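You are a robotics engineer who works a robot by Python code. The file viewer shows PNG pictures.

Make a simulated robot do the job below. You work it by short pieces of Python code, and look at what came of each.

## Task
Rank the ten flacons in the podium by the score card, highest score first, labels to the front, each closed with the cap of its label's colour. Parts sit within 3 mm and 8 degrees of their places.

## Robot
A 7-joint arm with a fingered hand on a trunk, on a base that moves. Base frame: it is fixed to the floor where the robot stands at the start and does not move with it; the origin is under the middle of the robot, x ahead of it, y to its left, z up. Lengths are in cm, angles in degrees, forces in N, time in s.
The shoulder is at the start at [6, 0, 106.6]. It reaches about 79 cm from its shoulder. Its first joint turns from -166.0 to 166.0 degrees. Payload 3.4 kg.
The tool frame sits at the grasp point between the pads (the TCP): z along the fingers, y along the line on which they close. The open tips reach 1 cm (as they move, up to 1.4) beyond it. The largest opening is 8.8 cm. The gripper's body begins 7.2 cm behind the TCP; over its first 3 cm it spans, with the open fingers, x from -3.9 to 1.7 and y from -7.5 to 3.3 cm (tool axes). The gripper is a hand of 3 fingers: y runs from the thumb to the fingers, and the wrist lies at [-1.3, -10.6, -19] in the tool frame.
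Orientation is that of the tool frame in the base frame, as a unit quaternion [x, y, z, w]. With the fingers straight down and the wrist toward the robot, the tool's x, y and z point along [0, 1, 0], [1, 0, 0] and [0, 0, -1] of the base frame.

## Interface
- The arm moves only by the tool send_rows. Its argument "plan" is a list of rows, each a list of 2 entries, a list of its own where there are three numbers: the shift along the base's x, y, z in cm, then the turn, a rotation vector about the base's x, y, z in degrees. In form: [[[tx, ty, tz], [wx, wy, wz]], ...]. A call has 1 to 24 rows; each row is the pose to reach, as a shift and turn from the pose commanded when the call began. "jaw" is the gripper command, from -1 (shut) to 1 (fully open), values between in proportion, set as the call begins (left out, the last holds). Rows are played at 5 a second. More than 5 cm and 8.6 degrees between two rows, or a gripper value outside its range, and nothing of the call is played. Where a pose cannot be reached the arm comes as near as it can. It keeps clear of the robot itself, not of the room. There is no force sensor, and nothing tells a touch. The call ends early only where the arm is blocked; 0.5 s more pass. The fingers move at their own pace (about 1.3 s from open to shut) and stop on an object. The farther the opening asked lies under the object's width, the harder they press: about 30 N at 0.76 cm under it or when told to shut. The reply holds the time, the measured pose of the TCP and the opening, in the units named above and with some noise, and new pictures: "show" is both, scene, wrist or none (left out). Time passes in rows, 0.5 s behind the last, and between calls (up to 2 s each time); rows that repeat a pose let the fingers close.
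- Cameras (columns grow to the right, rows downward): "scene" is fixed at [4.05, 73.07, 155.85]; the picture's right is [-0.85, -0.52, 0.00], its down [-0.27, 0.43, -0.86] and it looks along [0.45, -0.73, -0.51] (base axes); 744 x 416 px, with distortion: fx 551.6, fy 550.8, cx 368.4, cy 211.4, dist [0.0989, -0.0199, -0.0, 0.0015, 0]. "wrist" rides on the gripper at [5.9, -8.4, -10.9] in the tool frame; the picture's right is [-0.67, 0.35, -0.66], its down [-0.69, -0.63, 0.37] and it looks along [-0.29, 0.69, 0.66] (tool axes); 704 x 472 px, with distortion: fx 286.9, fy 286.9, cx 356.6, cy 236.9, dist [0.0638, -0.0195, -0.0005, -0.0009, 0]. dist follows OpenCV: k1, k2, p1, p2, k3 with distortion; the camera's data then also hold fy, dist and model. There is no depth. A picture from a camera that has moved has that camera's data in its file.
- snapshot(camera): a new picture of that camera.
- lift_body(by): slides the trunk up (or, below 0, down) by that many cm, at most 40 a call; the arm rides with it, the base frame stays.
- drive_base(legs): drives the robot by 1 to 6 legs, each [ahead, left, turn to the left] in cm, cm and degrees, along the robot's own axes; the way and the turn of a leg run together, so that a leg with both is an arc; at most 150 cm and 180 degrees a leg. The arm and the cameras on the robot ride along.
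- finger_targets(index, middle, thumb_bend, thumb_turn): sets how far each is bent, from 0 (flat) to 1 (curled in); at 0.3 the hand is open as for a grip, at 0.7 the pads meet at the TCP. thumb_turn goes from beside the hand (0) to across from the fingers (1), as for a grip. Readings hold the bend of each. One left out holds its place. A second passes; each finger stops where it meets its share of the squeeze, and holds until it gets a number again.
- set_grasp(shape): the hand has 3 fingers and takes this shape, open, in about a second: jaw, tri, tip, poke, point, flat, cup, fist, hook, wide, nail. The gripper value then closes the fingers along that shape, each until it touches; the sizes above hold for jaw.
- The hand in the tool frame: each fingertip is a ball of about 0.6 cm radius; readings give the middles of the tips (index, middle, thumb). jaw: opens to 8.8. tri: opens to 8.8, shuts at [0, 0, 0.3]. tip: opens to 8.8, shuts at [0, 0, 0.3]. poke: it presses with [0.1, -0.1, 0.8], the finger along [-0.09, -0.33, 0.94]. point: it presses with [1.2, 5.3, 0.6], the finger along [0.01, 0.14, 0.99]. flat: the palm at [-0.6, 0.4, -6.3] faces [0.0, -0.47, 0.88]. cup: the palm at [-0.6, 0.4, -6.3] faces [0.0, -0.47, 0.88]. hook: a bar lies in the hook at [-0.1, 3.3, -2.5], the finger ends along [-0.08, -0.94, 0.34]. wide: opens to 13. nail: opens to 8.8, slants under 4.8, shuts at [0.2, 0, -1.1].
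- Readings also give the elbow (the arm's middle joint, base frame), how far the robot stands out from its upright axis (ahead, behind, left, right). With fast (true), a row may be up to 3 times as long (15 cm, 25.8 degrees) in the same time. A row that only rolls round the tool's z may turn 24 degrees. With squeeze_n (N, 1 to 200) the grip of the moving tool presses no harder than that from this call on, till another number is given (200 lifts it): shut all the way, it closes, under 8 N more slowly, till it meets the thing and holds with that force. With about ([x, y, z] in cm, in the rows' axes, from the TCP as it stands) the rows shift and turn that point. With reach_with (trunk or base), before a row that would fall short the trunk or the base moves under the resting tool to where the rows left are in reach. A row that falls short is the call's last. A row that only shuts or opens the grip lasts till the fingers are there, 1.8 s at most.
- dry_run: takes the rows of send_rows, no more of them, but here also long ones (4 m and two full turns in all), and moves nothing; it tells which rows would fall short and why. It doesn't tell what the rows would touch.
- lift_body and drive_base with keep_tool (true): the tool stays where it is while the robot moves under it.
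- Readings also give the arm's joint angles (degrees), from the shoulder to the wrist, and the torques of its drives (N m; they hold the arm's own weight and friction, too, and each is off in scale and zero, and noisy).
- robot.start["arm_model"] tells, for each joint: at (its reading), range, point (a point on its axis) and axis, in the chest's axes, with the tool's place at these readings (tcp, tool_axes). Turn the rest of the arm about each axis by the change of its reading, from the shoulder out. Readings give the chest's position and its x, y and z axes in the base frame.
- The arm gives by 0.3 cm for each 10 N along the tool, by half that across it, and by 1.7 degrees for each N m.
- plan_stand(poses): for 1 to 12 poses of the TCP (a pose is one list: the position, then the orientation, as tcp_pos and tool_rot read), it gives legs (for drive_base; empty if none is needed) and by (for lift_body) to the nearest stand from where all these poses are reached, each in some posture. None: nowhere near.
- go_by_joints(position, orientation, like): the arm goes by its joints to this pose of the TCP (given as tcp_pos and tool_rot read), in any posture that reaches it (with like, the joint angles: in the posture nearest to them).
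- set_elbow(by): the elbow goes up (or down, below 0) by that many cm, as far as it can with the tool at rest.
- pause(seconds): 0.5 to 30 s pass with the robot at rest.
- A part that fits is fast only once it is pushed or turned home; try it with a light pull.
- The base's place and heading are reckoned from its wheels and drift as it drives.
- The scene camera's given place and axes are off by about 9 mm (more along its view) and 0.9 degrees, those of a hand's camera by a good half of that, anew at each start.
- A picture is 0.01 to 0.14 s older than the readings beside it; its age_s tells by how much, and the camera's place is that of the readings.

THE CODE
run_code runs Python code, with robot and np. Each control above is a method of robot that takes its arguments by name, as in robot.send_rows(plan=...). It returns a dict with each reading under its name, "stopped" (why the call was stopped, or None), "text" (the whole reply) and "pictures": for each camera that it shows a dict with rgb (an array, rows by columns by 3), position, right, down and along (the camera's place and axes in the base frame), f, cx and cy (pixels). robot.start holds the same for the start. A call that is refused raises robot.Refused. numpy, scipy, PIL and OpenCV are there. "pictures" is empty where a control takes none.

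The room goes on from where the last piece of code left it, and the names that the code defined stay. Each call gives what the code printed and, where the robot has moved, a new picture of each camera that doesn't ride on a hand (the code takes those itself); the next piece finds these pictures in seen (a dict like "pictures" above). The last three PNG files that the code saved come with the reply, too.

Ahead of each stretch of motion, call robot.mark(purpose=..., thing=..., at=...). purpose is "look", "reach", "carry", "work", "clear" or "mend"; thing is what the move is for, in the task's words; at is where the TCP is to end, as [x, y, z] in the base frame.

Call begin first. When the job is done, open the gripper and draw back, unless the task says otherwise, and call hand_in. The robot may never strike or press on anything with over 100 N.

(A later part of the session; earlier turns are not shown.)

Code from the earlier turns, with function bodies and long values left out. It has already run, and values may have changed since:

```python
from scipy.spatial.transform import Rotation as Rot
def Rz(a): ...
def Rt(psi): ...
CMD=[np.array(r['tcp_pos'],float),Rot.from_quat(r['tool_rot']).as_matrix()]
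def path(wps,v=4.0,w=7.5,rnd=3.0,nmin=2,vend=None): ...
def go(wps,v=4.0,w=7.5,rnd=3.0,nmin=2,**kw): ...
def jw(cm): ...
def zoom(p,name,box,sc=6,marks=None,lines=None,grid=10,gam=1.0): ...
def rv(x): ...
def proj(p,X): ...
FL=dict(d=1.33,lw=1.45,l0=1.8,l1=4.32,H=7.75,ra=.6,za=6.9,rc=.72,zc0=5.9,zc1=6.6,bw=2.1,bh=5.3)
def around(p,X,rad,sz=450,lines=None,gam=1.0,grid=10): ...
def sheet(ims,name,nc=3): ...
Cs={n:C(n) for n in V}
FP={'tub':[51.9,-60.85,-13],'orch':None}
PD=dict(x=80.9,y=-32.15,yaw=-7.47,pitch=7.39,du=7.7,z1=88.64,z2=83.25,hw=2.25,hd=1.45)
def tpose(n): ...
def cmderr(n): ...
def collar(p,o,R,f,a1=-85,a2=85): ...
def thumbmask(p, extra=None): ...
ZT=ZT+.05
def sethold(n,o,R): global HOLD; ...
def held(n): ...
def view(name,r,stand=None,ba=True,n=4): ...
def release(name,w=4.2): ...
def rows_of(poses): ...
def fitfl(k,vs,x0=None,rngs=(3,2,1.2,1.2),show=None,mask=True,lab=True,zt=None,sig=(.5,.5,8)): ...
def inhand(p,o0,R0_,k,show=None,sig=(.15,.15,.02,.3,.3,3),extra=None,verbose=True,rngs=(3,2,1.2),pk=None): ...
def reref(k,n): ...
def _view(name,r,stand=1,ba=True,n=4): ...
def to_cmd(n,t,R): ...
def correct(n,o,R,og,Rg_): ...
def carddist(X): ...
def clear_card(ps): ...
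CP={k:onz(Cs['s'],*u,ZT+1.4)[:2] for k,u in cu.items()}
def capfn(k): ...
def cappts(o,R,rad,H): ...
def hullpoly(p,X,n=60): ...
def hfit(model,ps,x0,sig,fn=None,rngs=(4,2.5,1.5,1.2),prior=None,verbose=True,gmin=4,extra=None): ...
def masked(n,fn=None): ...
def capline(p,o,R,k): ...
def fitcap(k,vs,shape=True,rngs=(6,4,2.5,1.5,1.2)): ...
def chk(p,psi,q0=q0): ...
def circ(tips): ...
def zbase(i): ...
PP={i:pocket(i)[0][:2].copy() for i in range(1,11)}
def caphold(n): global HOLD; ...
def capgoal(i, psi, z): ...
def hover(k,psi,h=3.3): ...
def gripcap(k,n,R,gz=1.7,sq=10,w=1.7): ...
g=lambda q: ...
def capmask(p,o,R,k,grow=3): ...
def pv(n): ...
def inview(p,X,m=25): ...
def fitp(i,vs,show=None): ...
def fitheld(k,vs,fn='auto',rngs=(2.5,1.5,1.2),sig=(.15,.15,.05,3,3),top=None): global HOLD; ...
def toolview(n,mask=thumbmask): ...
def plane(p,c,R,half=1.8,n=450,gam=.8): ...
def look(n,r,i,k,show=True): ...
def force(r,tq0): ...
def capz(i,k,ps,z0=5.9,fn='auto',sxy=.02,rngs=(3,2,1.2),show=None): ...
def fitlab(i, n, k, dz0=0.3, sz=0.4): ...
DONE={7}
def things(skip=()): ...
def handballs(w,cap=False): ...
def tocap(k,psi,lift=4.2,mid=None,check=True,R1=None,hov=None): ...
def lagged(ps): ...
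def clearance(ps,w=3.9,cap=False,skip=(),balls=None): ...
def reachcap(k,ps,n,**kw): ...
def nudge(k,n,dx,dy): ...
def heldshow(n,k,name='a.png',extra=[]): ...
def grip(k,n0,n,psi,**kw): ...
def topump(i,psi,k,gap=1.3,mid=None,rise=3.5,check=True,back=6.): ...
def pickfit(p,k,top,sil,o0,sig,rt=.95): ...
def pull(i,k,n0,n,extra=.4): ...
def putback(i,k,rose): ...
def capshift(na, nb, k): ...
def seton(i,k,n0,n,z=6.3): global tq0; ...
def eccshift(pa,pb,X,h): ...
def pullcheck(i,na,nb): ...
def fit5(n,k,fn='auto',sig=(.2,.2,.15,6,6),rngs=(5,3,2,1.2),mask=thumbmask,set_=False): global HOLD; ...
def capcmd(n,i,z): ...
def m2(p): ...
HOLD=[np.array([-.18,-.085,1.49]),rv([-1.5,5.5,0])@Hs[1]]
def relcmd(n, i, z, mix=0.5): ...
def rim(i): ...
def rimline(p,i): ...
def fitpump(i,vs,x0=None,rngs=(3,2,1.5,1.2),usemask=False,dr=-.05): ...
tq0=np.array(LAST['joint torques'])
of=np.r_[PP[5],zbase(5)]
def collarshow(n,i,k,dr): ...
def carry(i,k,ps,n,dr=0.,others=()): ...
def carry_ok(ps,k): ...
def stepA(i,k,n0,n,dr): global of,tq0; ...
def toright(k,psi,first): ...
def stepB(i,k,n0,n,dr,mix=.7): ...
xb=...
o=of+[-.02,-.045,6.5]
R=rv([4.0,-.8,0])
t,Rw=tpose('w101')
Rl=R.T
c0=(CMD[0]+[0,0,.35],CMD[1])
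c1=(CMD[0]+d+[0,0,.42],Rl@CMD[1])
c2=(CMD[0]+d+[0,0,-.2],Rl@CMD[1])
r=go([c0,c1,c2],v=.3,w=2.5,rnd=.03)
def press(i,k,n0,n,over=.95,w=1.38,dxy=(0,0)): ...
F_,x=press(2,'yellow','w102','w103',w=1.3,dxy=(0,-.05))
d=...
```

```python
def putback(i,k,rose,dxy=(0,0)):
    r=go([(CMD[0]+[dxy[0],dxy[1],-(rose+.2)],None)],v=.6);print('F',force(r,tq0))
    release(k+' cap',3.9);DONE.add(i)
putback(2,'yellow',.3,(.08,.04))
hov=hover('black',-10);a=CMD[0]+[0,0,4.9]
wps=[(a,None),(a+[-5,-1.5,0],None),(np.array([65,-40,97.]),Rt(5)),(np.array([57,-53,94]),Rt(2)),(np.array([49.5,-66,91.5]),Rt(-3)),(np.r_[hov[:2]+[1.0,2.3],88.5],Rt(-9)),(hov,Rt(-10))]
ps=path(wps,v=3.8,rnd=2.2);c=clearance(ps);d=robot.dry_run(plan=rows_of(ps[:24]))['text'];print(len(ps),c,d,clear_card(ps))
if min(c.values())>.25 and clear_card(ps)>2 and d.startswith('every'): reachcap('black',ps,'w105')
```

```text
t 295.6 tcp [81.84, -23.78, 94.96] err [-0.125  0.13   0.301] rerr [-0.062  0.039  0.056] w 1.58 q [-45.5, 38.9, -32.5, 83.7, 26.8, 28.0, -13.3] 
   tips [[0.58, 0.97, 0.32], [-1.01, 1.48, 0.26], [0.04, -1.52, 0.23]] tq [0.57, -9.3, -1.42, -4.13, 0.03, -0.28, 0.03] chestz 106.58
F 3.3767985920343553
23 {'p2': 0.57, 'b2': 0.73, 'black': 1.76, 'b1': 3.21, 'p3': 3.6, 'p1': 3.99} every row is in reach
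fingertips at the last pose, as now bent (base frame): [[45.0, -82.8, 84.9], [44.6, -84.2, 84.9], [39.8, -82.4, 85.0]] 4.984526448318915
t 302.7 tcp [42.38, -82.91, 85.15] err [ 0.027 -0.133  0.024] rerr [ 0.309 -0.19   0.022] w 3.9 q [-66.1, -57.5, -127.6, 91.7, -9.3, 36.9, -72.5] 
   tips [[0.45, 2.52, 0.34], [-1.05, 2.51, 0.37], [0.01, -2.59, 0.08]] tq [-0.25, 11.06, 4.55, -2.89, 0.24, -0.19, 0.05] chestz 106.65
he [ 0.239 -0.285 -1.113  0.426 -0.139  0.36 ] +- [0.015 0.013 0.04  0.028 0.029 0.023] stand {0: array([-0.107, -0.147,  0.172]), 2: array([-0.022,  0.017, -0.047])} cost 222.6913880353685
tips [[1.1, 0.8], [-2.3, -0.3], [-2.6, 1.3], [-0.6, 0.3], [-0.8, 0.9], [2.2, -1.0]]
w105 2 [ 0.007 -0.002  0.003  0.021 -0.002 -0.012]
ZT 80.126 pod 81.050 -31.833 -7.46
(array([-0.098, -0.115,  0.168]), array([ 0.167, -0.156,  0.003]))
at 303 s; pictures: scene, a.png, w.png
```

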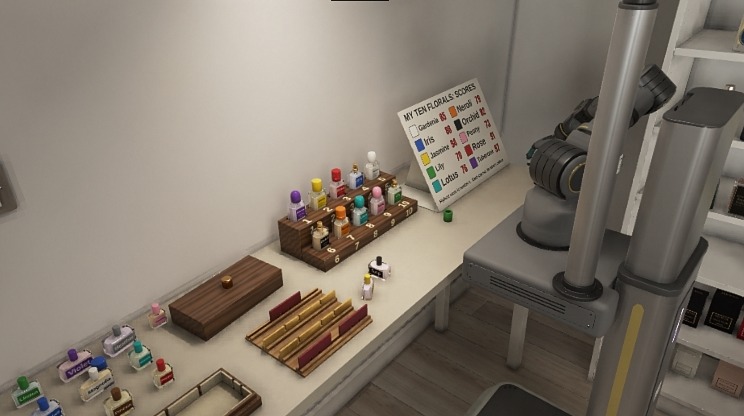

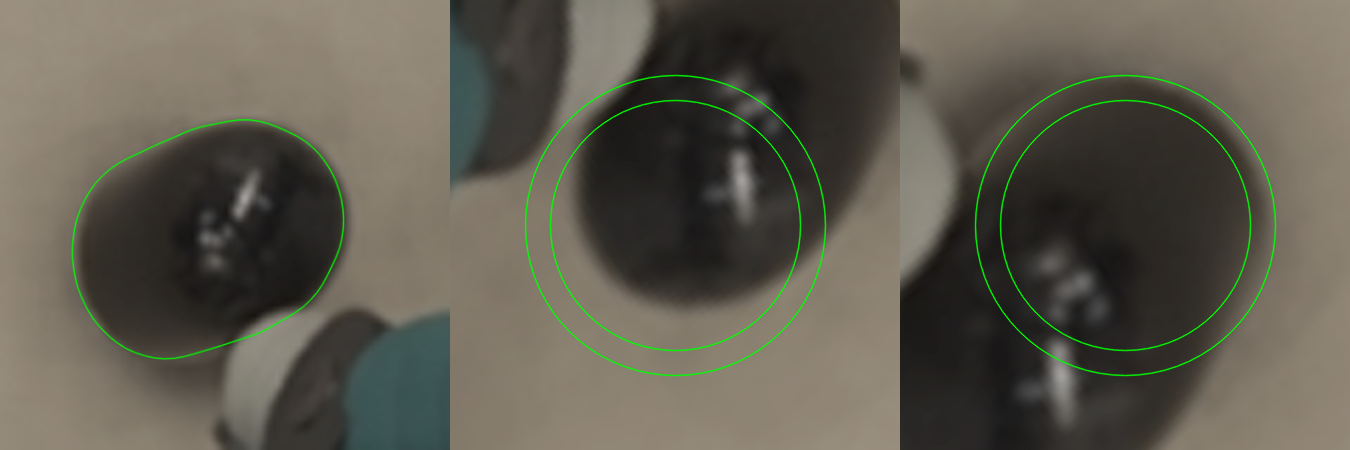

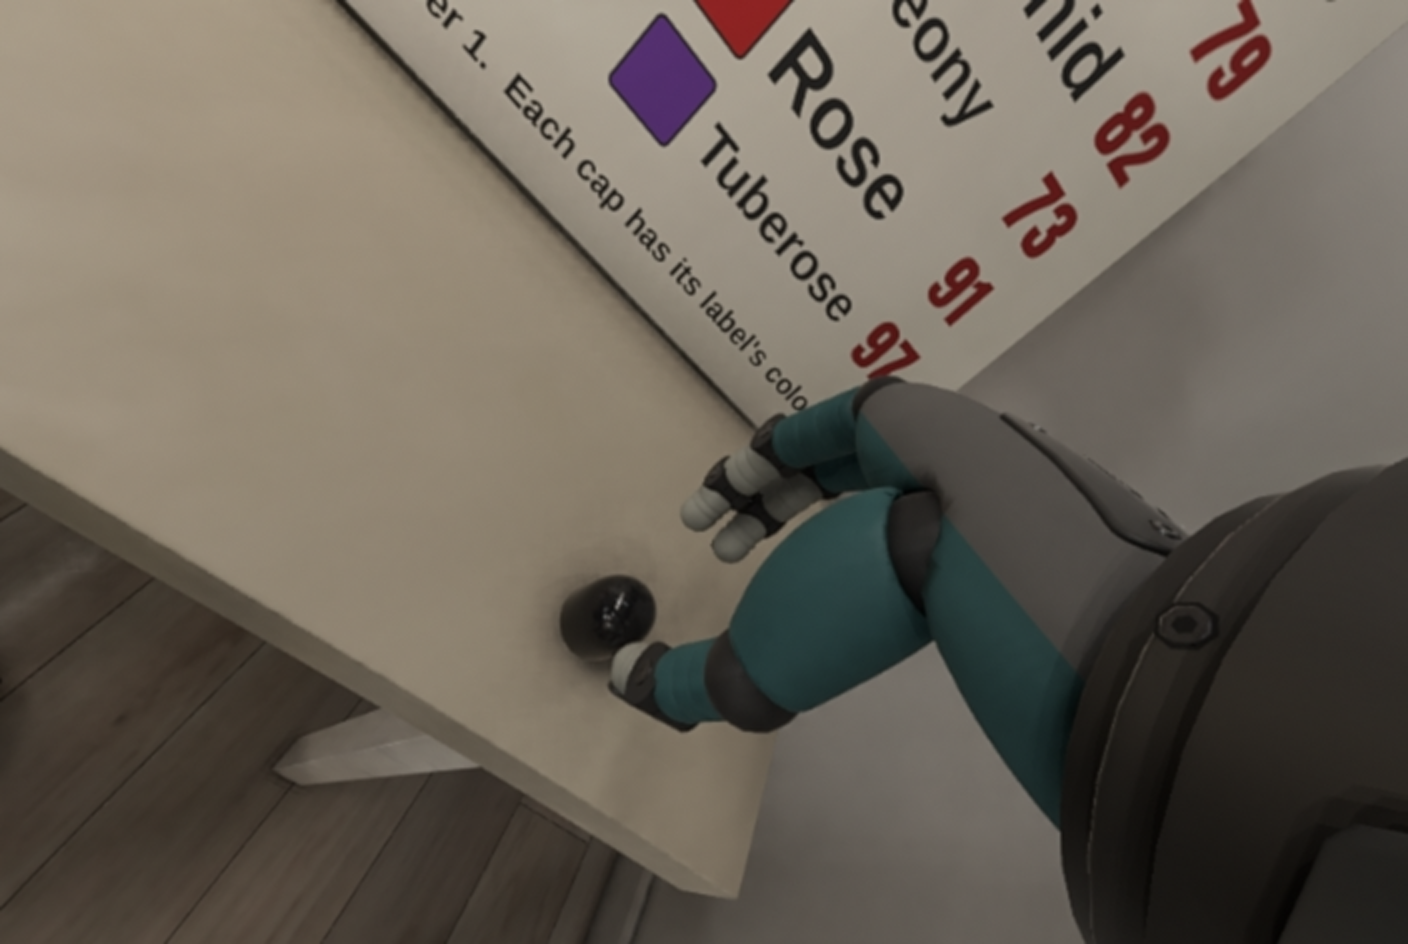

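```python
nudge('black','w105',-.04,.03);OFF=np.array([-.03,0,0])
ref=around(Cs['w105'],np.r_[CP['black'],ZT+1.4],2.6,450,[capline(Cs['w105'],np.r_[CP['black'],ZT],np.eye(3),'black')],gam=.8,grid=0)
grip('black','w105','w106',-10,gz=1.55,w=1.58)
HOLD[0][0]+=.17;heldshow('w106','black','a.png',[ref])
ims=fitpump(6,['w56','w64','w65','w83','w84','w99'],dr=-.02);sheet(ims,'b.png',3)
```

```text
t 305.5 tcp [42.3, -82.81, 81.7] err [-0.092  0.076  0.254] rerr [ 0.376 -0.192  0.023] w 1.74 q [-67.2, -62.3, -129.6, 90.9, -11.3, 33.8, -73.9] 
   tips [[0.51, 1.34, 0.25], [-1.03, 1.45, 0.23], [0.0, -1.44, 0.16]] tq [0.01, 10.99, 4.59, -2.74, 0.24, -0.04, 0.04] chestz 106.65
few features 0
ZT 80.126 pod 81.051 -31.834 -7.46
(array([-0.235,  0.016,  0.295]), array([ 0.209, -0.158,  0.015])) (array([-0.355,  0.062]), np.float64(1.5433804312064172), array([ 55.903, 115.926, -76.694])) [0.63, 0.62, 0.62, 1.0]
HOLD [-0.359  0.059  1.615] [ 0.143 -0.155 -9.986]
fit [ 75.258 -16.256   0.065   0.004  -0.018  -0.016  -0.039  -0.024   0.02 ] 
  sd [0.003 0.003 0.004 0.004 0.006 0.006 0.007 0.007 0.003] n 257 / 288 med 0.26
6 off centre [ 0.015 -0.093]
at 305 s; pictures: scene, a.png, b.png
```

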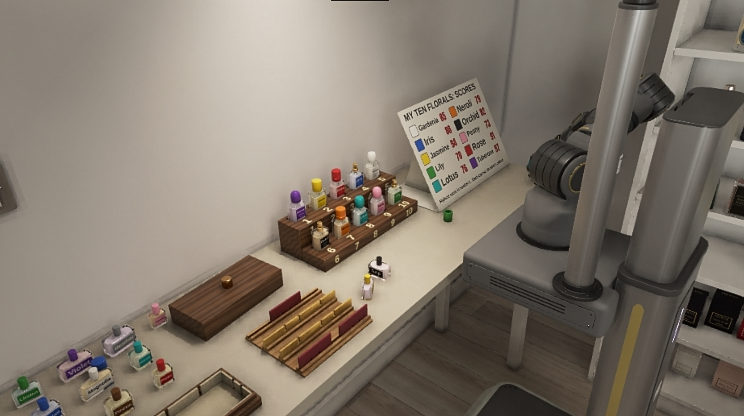

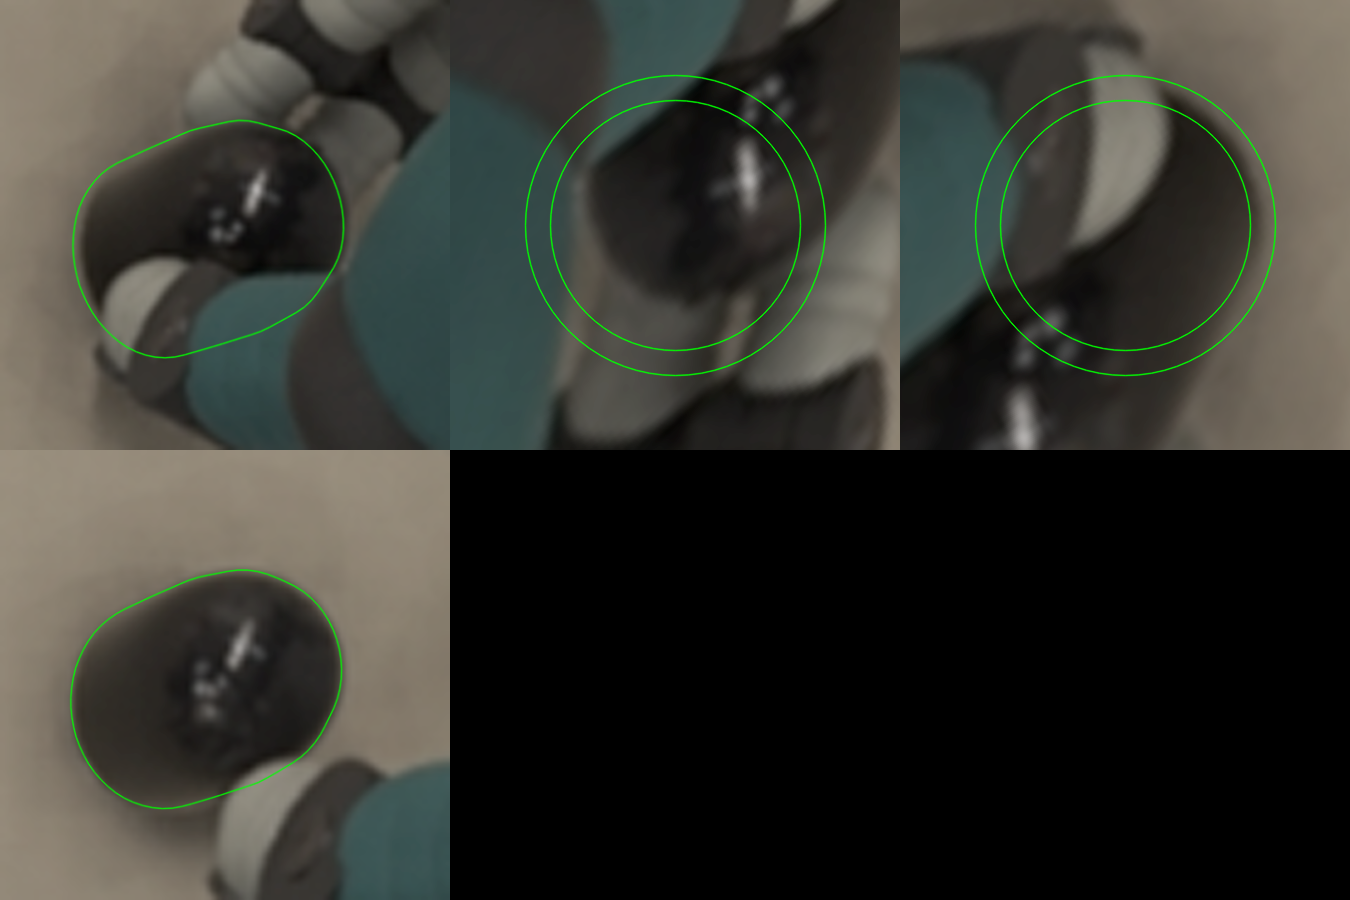

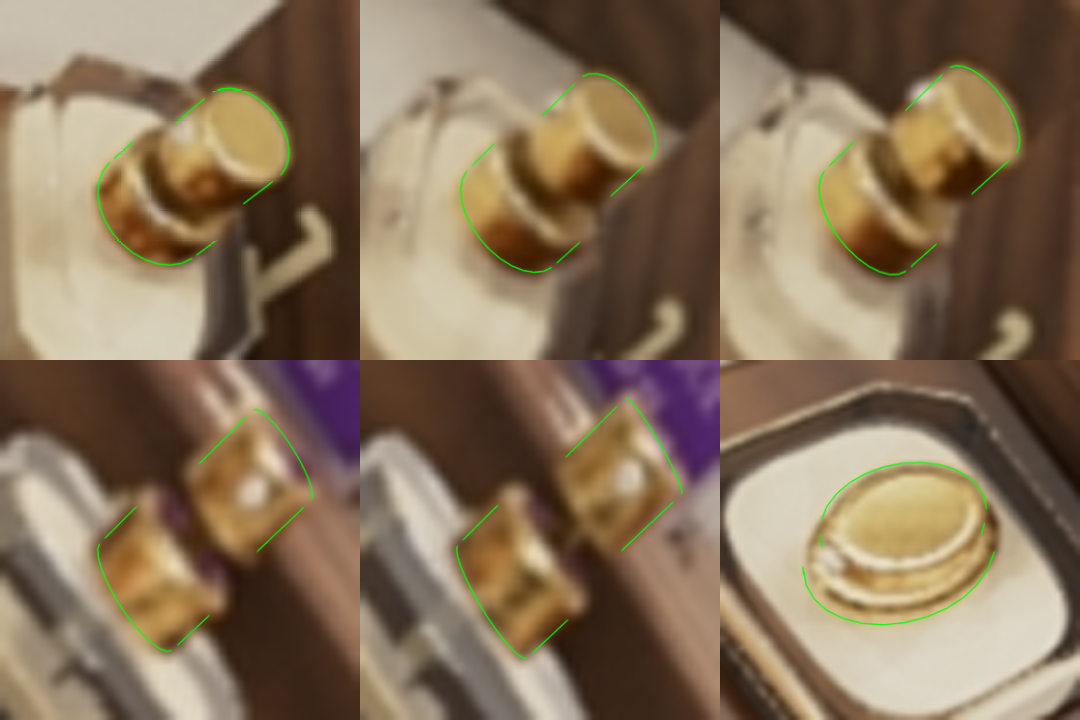

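```python
HOLD[0][:]=[-.2,.07,1.58]
mid=[(np.array([49.5,-67,89.5]),Rt(-4)),(np.array([57.3,-52.5,92.5]),Rt(2)),(np.array([64,-37,93.5]),Rt(8))]
ps=topump(6,15,'black',rise=4.5,mid=mid,check=False)
ps=path([(CMD[0]+[.2,.4,4.5],None)]+mid+[(ps[-1][0]+[-4,-4,.7],Rt(14)),(ps[-1][0]+[-.5,-.5,.7],ps[-1][1]),ps[-1]],v=3.9,rnd=2.5);print(len(ps),clearance(ps,2.,True,skip=('black',)))
if carry_ok(ps,'black'): r=carry(6,'black',ps,'w107',0,['w56','w64','w65','w83'])
```

```text
rows 25 {'table': -0.43, 'p6': 0.83, 'p7': 0.87, 'b1': 2.43, 'p1': 2.55, 'p8': 2.57}
22 {'table': -0.43, 'p6': 0.83, 'p7': 1.78, 'b1': 2.43, 'p1': 2.55, 'b6': 3.18}
every row is in reach
fingertips at the last pose, as now bent (base frame): [[76.4, -15.2, 92.5], [76.9, -16.6, 92.5], [73.8, -16.4, 92.6]]
t 311.3 tcp [75.3, -16.2, 92.81] err [ 0.104 -0.199  0.161] rerr [-0.264 -0.01   0.114] w 1.77 q [-73.9, 41.7, -54.6, 98.6, 61.4, 26.4, -34.0] 
   tips [[0.51, 1.34, 0.25], [-0.9, 1.49, 0.34], [-0.02, -1.51, 0.14]] tq [-0.43, -9.81, -3.25, -3.9, 0.16, -0.44, 0.0] chestz 106.59
he [ 0.238 -0.286 -1.113  0.424 -0.137  0.36 ] +- [0.015 0.013 0.04  0.027 0.028 0.023] stand {0: array([-0.107, -0.147,  0.172]), 2: array([-0.021,  0.017, -0.048])} cost 223.44159724670217
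tips [[1.1, 0.7], [-2.3, -0.3], [-2.6, 1.3], [-0.7, 0.3], [-0.8, 0.9], [2.2, -1.0]]
w107 4 [-0.001 -0.008 -0.035  0.001  0.009  0.02 ]
ZT 80.126 pod 81.051 -31.833 -7.46
(array([ 0.033, -0.213,  0.23 ]), array([-0.132, -0.015,  0.059])) (array([-0.343,  0.024]), np.float64(1.5679545201554084), array([ 57.045, 110.81 , -78.114]))
fit [ 75.277 -16.245   0.002  -0.007] 
  sd [0.026 0.011 0.04  0.006] n 27 / 48 med 0.18
6 off centre [ 0.031 -0.082]
fit [ 75.264 -16.239   0.044  -0.001   0.001  -0.014  -0.014  -0.034] 
  sd [0.004 0.003 0.006 0.005 0.004 0.006 0.006 0.007] n 200 / 240 med 0.25
6 off centre [ 0.018 -0.078]
pump single [ 75.277 -16.245] joint [ 75.264 -16.239] before [ 75.258 -16.256]
at 311 s; pictures: scene, a.png
```

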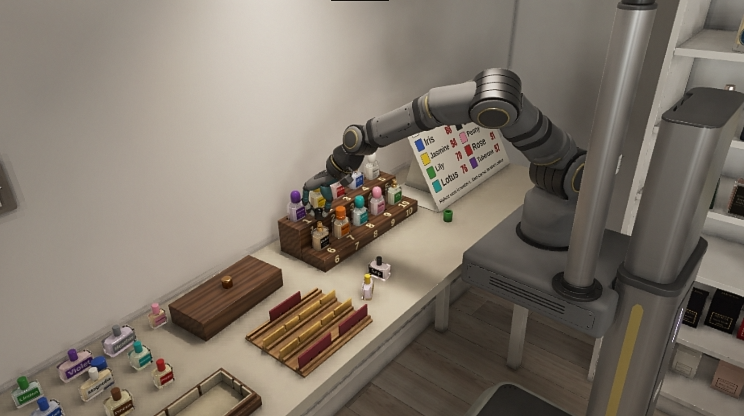

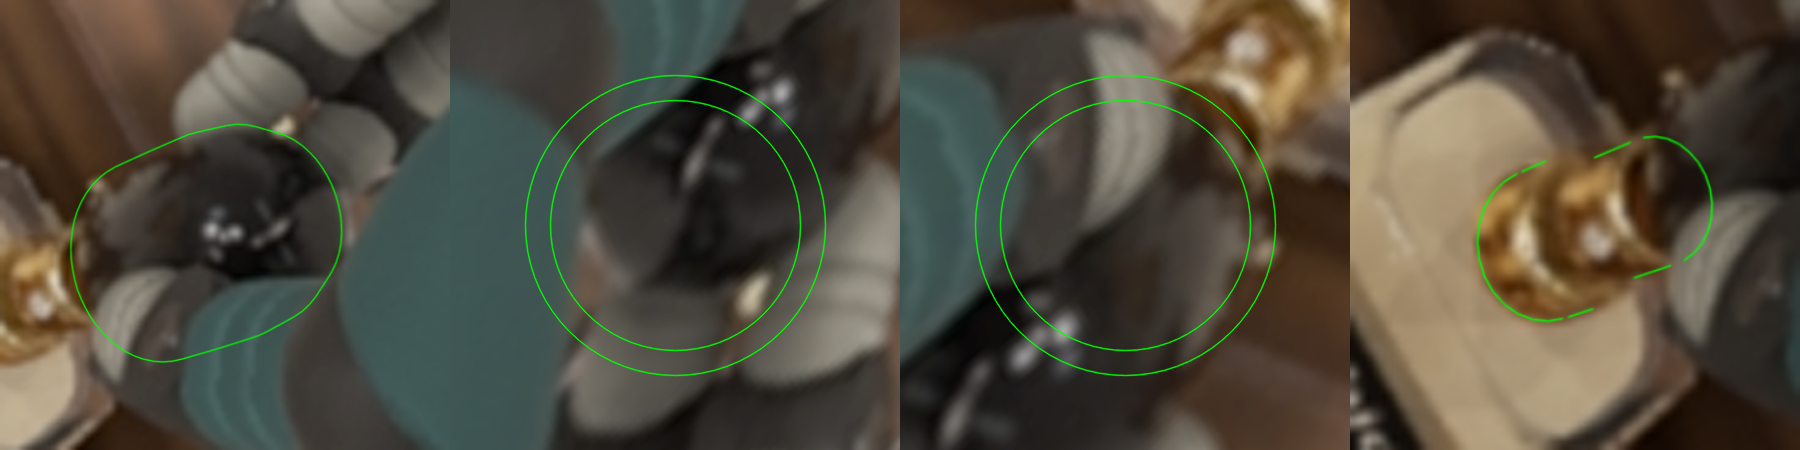

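```python
sheet([zoom(Cs[m],None,(295,255,390,335),8,gam=.55,lines=[capline(toolview(m),*HOLD,'black')]) for m in('w106','w107')]+[zoom(Cs[m],None,(295,255,390,335),8,gam=.55) for m in('w106','w107')],'a.png',2)
```

```text
at 311 s; pictures: a.png
```

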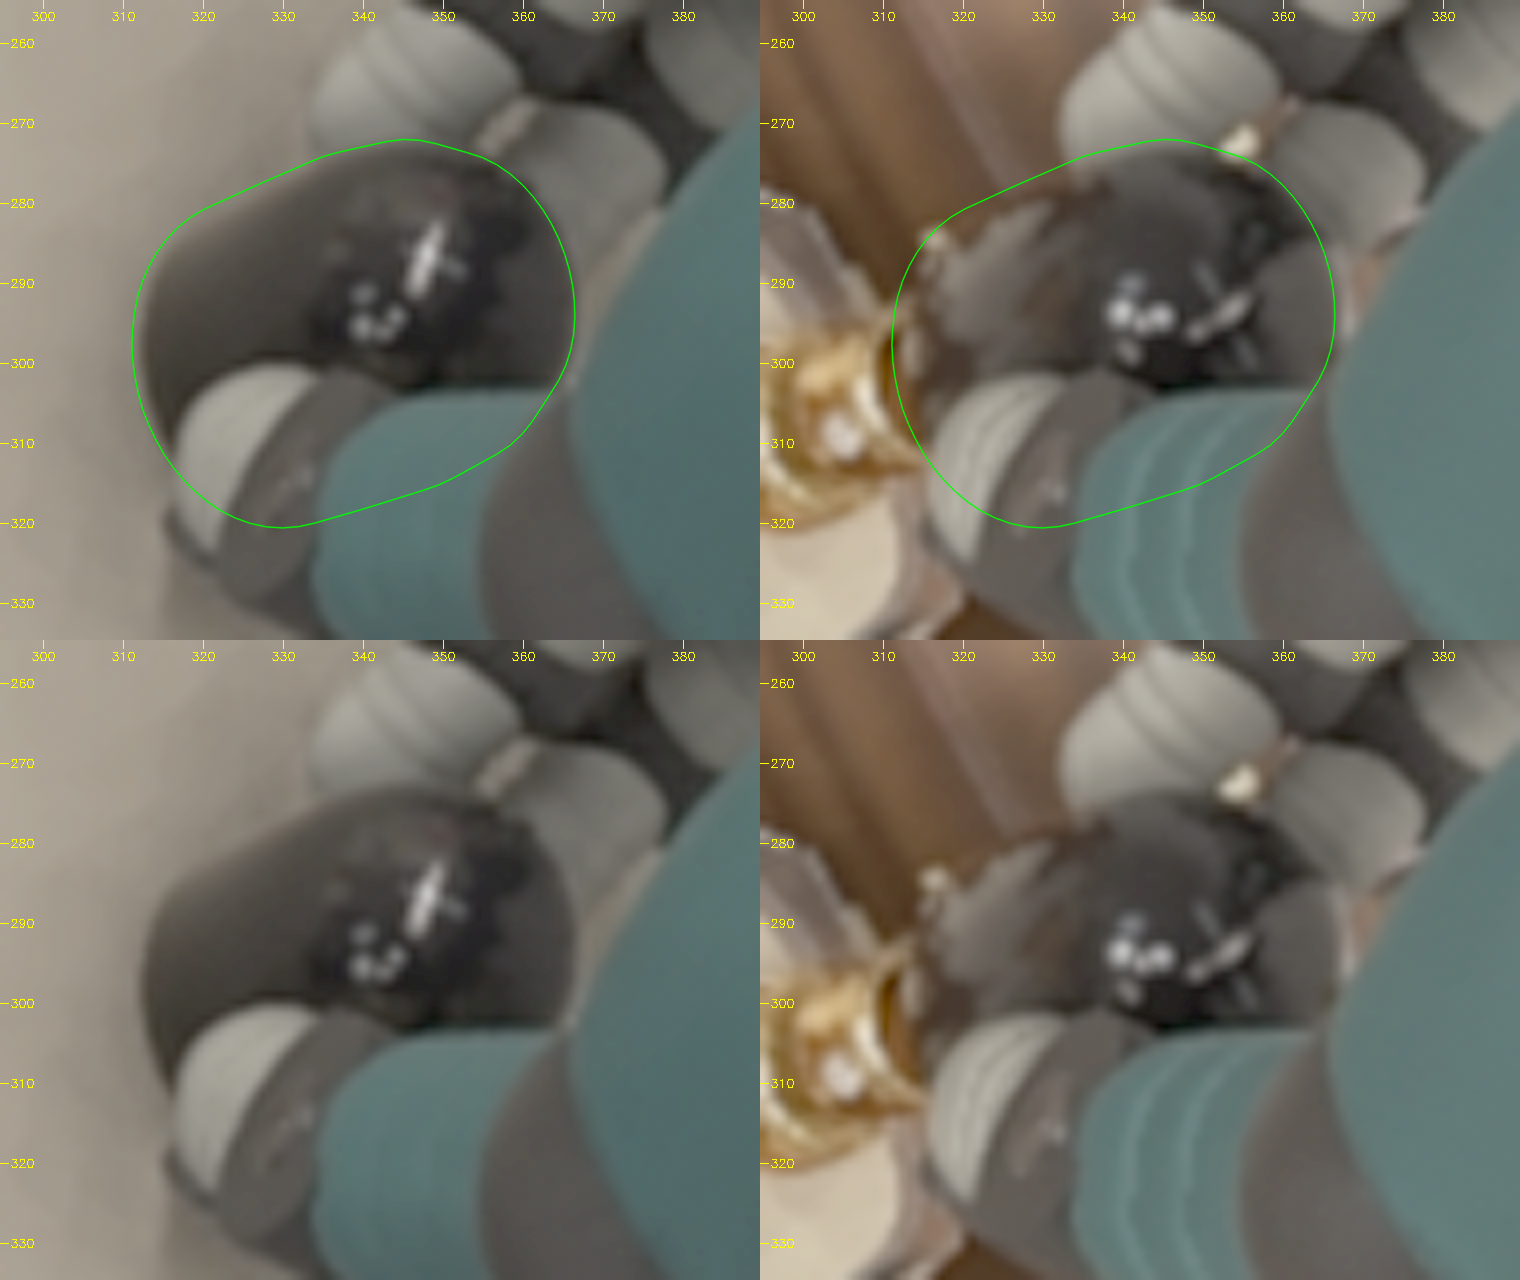

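```python
HOLD[0][:]=[-.26,.04,1.58];PP[6]=np.array([75.268,-16.242]);EB=np.array([-.04,-.07,.22])
stepA(6,'black','w107','w108',0)
sheet([zoom(Cs[m],None,(295,255,390,335),8,gam=.55,lines=[capline(toolview(m),*HOLD,'black')]+[(proj(Cs[m],l),(255,0,255)) for l in collar(Cs[m],of,np.eye(3),FL)]) for m in('w107','w108')],'a.png',2)
```

```text
[-0.011  0.093 -0.72 ] [ 0.132  0.015 -0.   ]
t 312.5 tcp [75.22, -16.05, 90.78] err [ 0.035 -0.142  0.2  ] rerr [0.065 0.199 0.275] w 1.77 q [-71.2, 42.6, -50.5, 99.1, 64.4, 23.6, -37.0] 
   tips [[0.51, 1.34, 0.25], [-0.9, 1.49, 0.34], [-0.02, -1.51, 0.14]] tq [0.46, -10.2, -2.86, -3.91, 0.21, -0.41, 0.02] chestz 106.59
F -0.22457170057503575
he [ 0.24  -0.285 -1.111  0.426 -0.141  0.359] +- [0.015 0.013 0.04  0.027 0.028 0.023] stand {0: array([-0.102, -0.146,  0.17 ]), 2: array([-0.023,  0.017, -0.046])} cost 225.5107004267445
tips [[1.2, 0.8], [-2.3, -0.3], [-2.6, 1.3], [-0.6, 0.3], [-0.8, 0.9], [2.2, -1.0]]
w108 4 [ 0.029  0.06   0.051  0.006 -0.01  -0.014]
ZT 80.124 pod 81.048 -31.833 -7.45
foot [-0.008 -0.04   7.024] (array([-0.024, -0.146,  0.247]), array([0.141, 0.329, 0.109]))
at 313 s; pictures: scene, a.png
```

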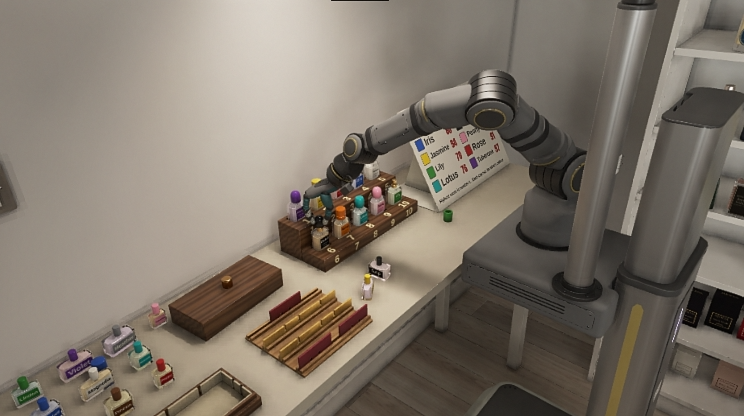

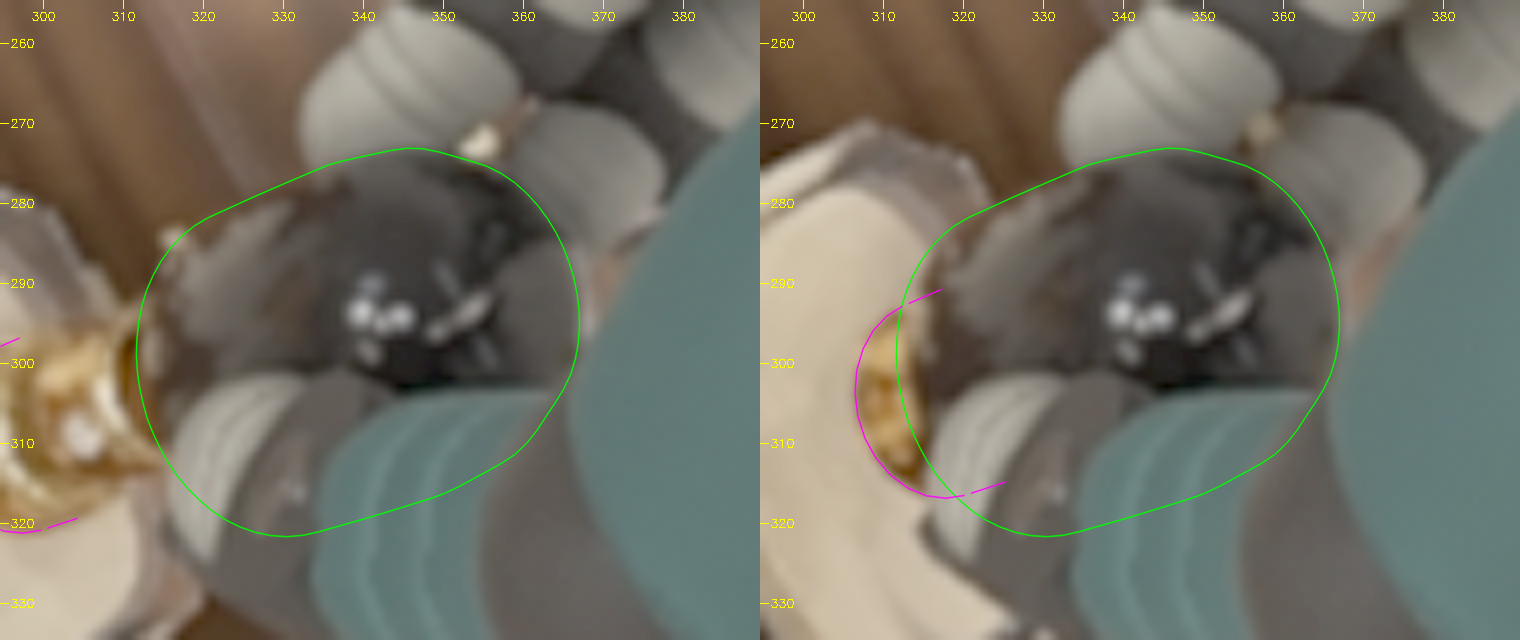

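```python
stepB(6,'black','w108','w109',0,mix=.8)
sheet([zoom(Cs[m],None,(295,255,390,335),8,gam=.55,lines=[capline(toolview(m),*HOLD,'black')]+[(proj(Cs[m],l),(255,0,255)) for l in collar(Cs[m],of,np.eye(3),FL)]) for m in('w108','w109')],'a.png',2)
```

```text
[ 0.002  0.033 -0.122]
t 313.9 tcp [75.14, -15.96, 90.15] err [-0.047 -0.084  0.292] rerr [ 0.1   -0.142  0.113] w 1.85 q [-71.7, 43.7, -50.6, 99.6, 67.8, 22.5, -39.8] 
   tips [[0.51, 1.34, 0.25], [-1.02, 1.54, 0.3], [0.02, -1.28, 0.22]] tq [0.0, -7.16, -2.19, -2.49, -0.09, 0.01, 0.01] chestz 106.63
F 5.585641711849701
he [ 0.24  -0.284 -1.111  0.427 -0.141  0.354] +- [0.015 0.013 0.04  0.027 0.028 0.023] stand {0: array([-0.105, -0.151,  0.171]), 2: array([-0.022,  0.018, -0.047])} cost 228.29179338485375
tips [[1.2, 0.8], [-2.3, -0.2], [-2.6, 1.4], [-0.6, 0.4], [-0.8, 0.9], [2.2, -1.0]]
w109 3 [ 0.102 -0.02   0.027 -0.023 -0.031  0.042]
ZT 80.123 pod 81.048 -31.830 -7.45
foot [0.004 0.002 6.451] (array([-0.036, -0.13 ,  0.394]), array([ 0.174, -0.157,  0.032]))
at 314 s; pictures: scene, a.png
```

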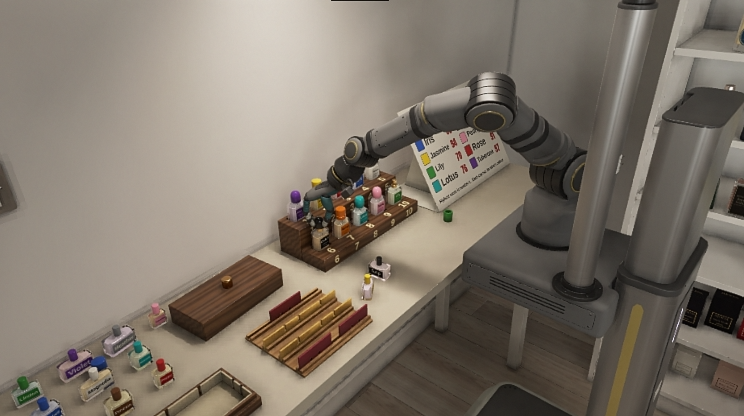

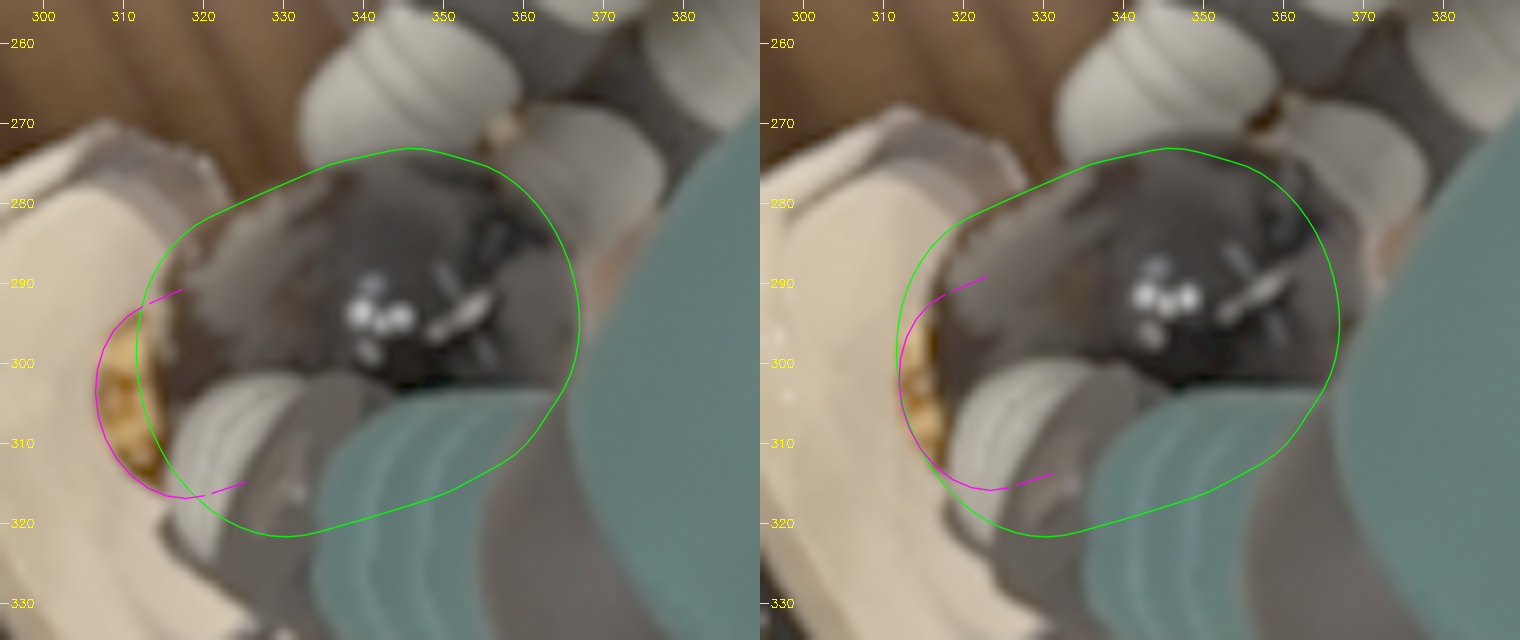

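```python
robot.mark(purpose='mend',thing='black cap',at=(CMD[0]+[-.15,0,-.1]).round(1).tolist())
t,Rw=tpose('w109');o=held('w109')[0]+[0,0,.12]
dirn=Rw@np.array([-.2,1,0]);dirn[2]=0;dirn/=np.linalg.norm(dirn)   # where the top leans to
R=rv(np.cross([0,0,1],dirn)*2.3);print(R[:,2]);sethold('w109',o,R@held('w109')[1])
Rl=R.T;d=Rl@(t-o)+o-t-dirn*.11
c0=(CMD[0]+[0,0,.35],CMD[1]);c1=(CMD[0]+d+[0,0,.42],Rl@CMD[1]);c2=(CMD[0]+d+[0,0,-.2],Rl@CMD[1]);print(d)
r=go([c0,c1,c2],v=.3,w=2.5,rnd=.03);print('F',force(r,tq0))
view('w110',r);print('foot',held('w110')[0]-of,cmderr('w110'))
sheet([zoom(Cs[m],None,(295,255,390,335),8,gam=.55,lines=[capline(toolview(m),*HOLD,'black')]+[(proj(Cs[m],l),(255,0,255)) for l in collar(Cs[m],of,np.eye(3),FL)]) for m in('w109','w110')],'a.png',2)
```

```text
[0.04  0.003 0.999]
HOLD [-0.26   0.041  1.46 ] [ 2.353  0.492 -9.981]
[-0.168 -0.011 -0.005]
t 315.8 tcp [74.95, -16.08, 90.06] err [-0.069 -0.193  0.407] rerr [ 0.015 -0.207  0.113] w 1.85 q [-71.2, 41.4, -48.0, 102.1, 70.4, 17.8, -44.0] 
   tips [[0.48, 1.4, 0.21], [-0.88, 1.44, 0.27], [-0.01, -1.46, 0.27]] tq [-0.57, -6.84, -1.01, -2.16, 0.02, 0.25, 0.01] chestz 106.64
F 7.14283047080846
he [ 0.242 -0.284 -1.108  0.428 -0.145  0.354] +- [0.015 0.013 0.04  0.027 0.028 0.023] stand {0: array([-0.101, -0.15 ,  0.17 ]), 2: array([-0.024,  0.018, -0.046])} cost 230.35142673921013
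tips [[1.2, 0.8], [-2.2, -0.2], [-2.6, 1.4], [-0.6, 0.4], [-0.8, 0.9], [2.3, -1.0]]
w110 3 [ 0.019  0.051  0.061 -0.008 -0.01   0.008]
ZT 80.121 pod 81.045 -31.830 -7.45
foot [-0.133 -0.056  6.519] (array([-0.062, -0.179,  0.541]), array([ 0.106, -0.103, -0.023]))
at 316 s; pictures: scene, a.png
```

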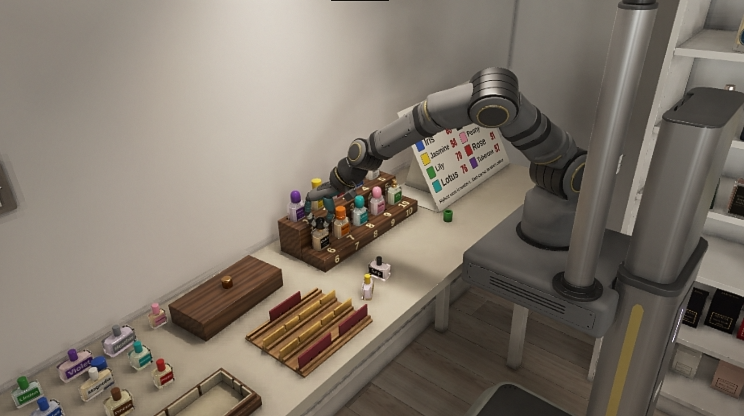

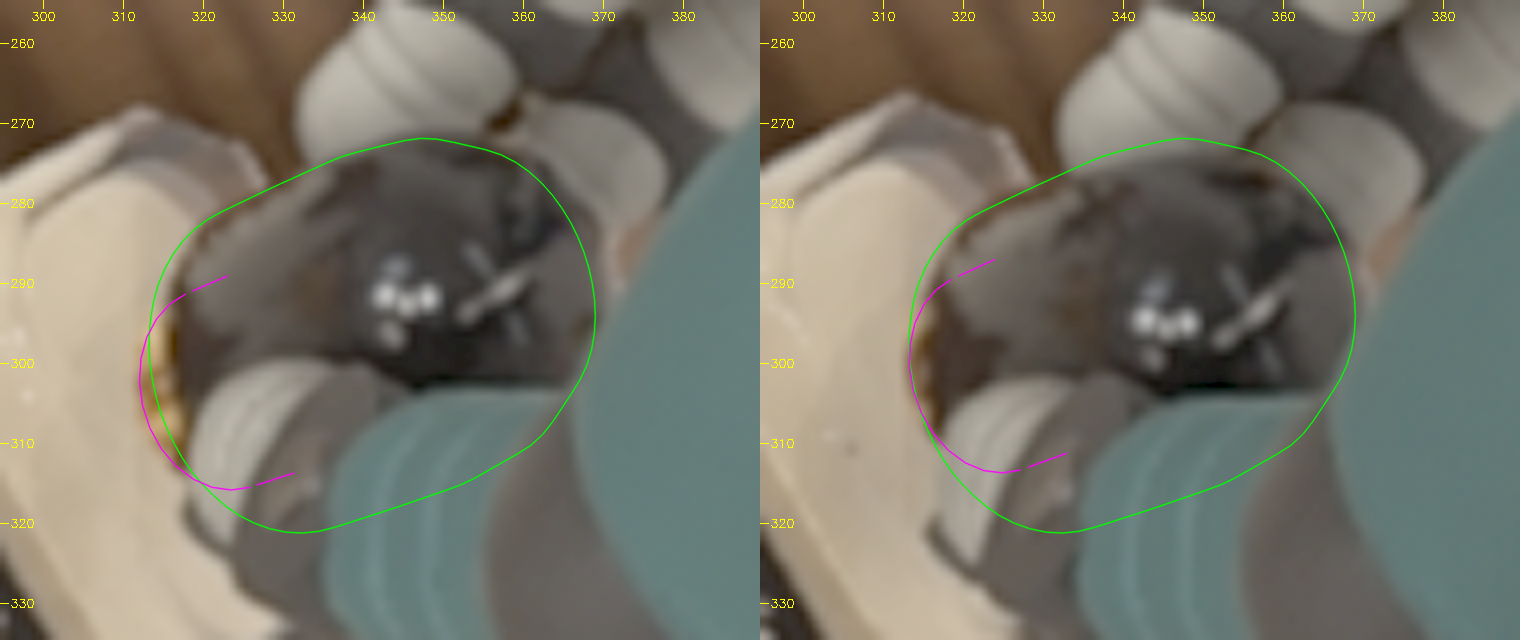

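```python
t,Rw=tpose('w110');o=held('w110')[0]+[0,0,.03]
ax=Rw@np.array([-np.radians(3.0),np.radians(-.3),-1]);ax/=np.linalg.norm(ax);print(ax)
R=Rot.align_vectors([ax],[[0,0,1]])[0].as_matrix();sethold('w110',o,R@Rz(15))
Rl=R.T;d=Rl@(t-o)+o-t+Rw@[.11,.02,0];d[2]=0
c0=(CMD[0]+[0,0,.45],CMD[1]);c1=(CMD[0]+d+[0,0,.6],Rl@CMD[1]);c2=(CMD[0]+d+[0,0,-.02],Rl@CMD[1]);print(d)
r=go([c0,c1,c2],v=.3,w=2.5,rnd=.03);print('F',force(r,tq0))
view('w111',r);print('foot',held('w111')[0]-of,cmderr('w111'))
sheet([zoom(Cs[m],None,(295,255,390,335),8,gam=.55,lines=[capline(toolview(m),*HOLD,'black')]+[(proj(Cs[m],l),(255,0,255)) for l in collar(Cs[m],of,np.eye(3),FL)]) for m in('w110','w111')],'a.png',2)
```

```text
[-0.04  -0.057  0.998]
HOLD [-0.26   0.043  1.43 ] [-0.298  2.997  0.051]
[0.048 0.193 0.   ]
t 317.6 tcp [75.04, -15.81, 89.89] err [-0.027 -0.116  0.257] rerr [ 0.023 -0.01   0.291] w 1.78 q [-74.7, 46.3, -53.5, 98.4, 63.5, 23.5, -34.6] 
   tips [[0.47, 1.32, 0.32], [-0.86, 1.55, 0.41], [-0.01, -1.46, 0.27]] tq [0.35, -9.49, -3.24, -3.53, 0.17, -0.41, -0.02] chestz 106.65
F 0.7604104851546385
he [ 0.243 -0.283 -1.108  0.43  -0.148  0.36 ] +- [0.015 0.013 0.04  0.027 0.028 0.023] stand {0: array([-0.102, -0.145,  0.17 ]), 2: array([-0.022,  0.017, -0.047])} cost 236.0059965006758
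tips [[1.2, 0.8], [-2.2, -0.2], [-2.6, 1.4], [-0.6, 0.4], [-0.8, 0.9], [2.3, -1.0]]
w111 4 [-0.112 -0.092  0.036 -0.052  0.044 -0.015]
ZT 80.118 pod 81.049 -31.832 -7.45
foot [-0.137  0.084  6.218] (array([-0.055, -0.15 ,  0.221]), array([0.071, 0.003, 0.145]))
at 318 s; pictures: scene, a.png
```

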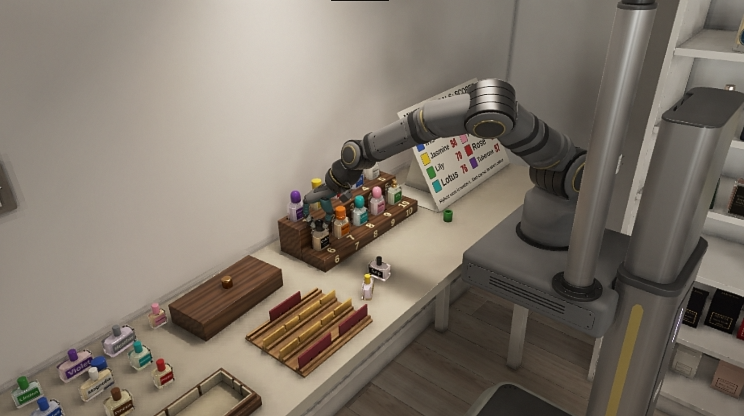

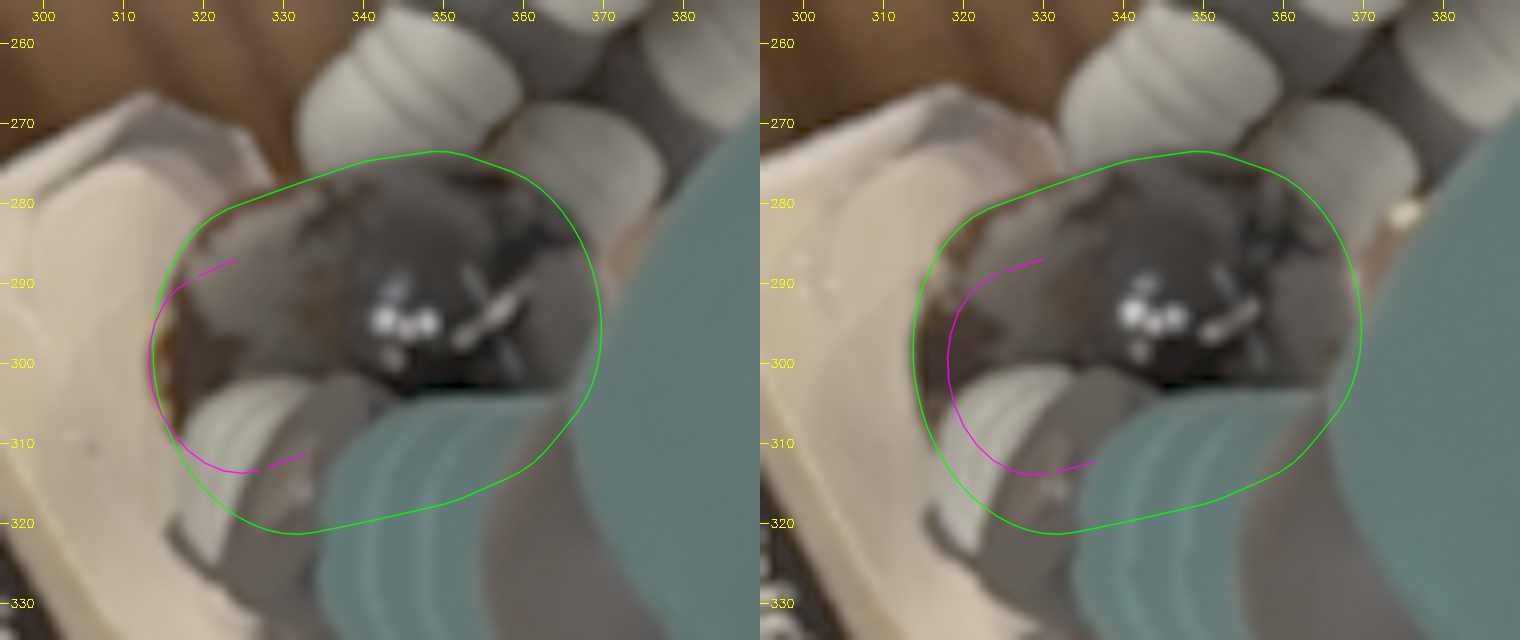

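```python
FP['orch']=np.r_[PP[6],PD['yaw']];fitfl('orch',[pv('w107'),pv('w56')],x0=FP['orch'],zt=zbase(6),mask=False,sig=(.02,.02,4))
F_,x=press(6,'black','w111','w112',w=1.2,over=1.0)
if F_>8:
    d=pull(6,'black','w112','w113',.35);pullcheck(6,'w112','w113')
```

```text
fit [ 75.272 -16.239  -6.965   1.622   4.348   1.487   1.378   7.842] 
  sd [0.005 0.004 0.18  0.02  0.017 0.004 0.009 0.012] n 124 / 156 med 0.12
t 319.4 tcp [75.05, -15.67, 89.49] err [-0.017  0.024  1.184] rerr [ 0.178 -0.566  0.146] w 1.56 q [-73.7, 46.5, -51.9, 98.4, 64.5, 22.1, -35.5] 
   tips [[0.51, 1.18, 0.21], [-1.0, 1.36, 0.34], [0.05, -1.36, 0.15]] tq [0.84, -2.0, 0.73, 1.71, -0.53, 1.23, -0.1] chestz 106.68
F 18.63489483147163
he [ 0.242 -0.283 -1.107  0.429 -0.146  0.355] +- [0.015 0.013 0.04  0.027 0.028 0.023] stand {0: array([-0.102, -0.149,  0.17 ]), 2: array([-0.022,  0.018, -0.047])} cost 239.2074127235319
tips [[1.2, 0.8], [-2.2, -0.2], [-2.6, 1.4], [-0.6, 0.4], [-0.8, 0.9], [2.3, -1.0]]
w112 3 [ 0.098  0.026 -0.027  0.012 -0.013  0.055]
ZT 80.118 pod 81.046 -31.829 -7.45
(array([-0.052, -0.057,  1.165]), array([ 0.345, -0.559,  0.064]))
hfit [0.012 0.025 5.896 0.03 ] sd [0.019 0.016 0.027 0.015] n 21 med 0.22
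t 320.9 tcp [75.05, -15.77, 89.7] err [-0.017 -0.076 -0.021] rerr [ 0.023 -0.015  0.131] w 1.54 q [-74.5, 46.2, -53.2, 98.3, 62.9, 23.4, -34.1] 
   tips [[0.48, 1.33, 0.37], [-0.98, 1.47, 0.43], [-0.08, -1.42, 0.24]] tq [-0.6, -10.57, -3.94, -3.96, 0.13, -0.5, -0.02] chestz 106.64
F -1.5765496900025022
he [ 0.242 -0.283 -1.107  0.429 -0.145  0.355] +- [0.015 0.013 0.04  0.027 0.028 0.023] stand {0: array([-0.104, -0.149,  0.171]), 2: array([-0.021,  0.019, -0.048])} cost 240.30975986623577
tips [[1.2, 0.8], [-2.2, -0.2], [-2.6, 1.4], [-0.6, 0.4], [-0.8, 0.9], [2.3, -0.9]]
w113 3 [-0.003 -0.06  -0.001 -0.021  0.008  0.021]
ZT 80.116 pod 81.049 -31.830 -7.45
rise of tool [-0.003 -0.007  0.387]
fit [ 75.277 -16.207  -6.587  -0.039] 
  sd [0.026 0.018 0.335 0.046] n 40 / 40 med 0.09
fit [ 75.159 -16.129  -6.323   0.237] 
  sd [0.03  0.021 0.408 0.054] n 40 / 40 med 0.31
flacon rose [-0.118  0.078  0.263  0.276]
6 {'number': (-0.009, 0.997), 'label': (0.044, 0.988), 'cap': (0.158, 0.945)}
at 321 s; pictures: scene, b.png, a.png
```

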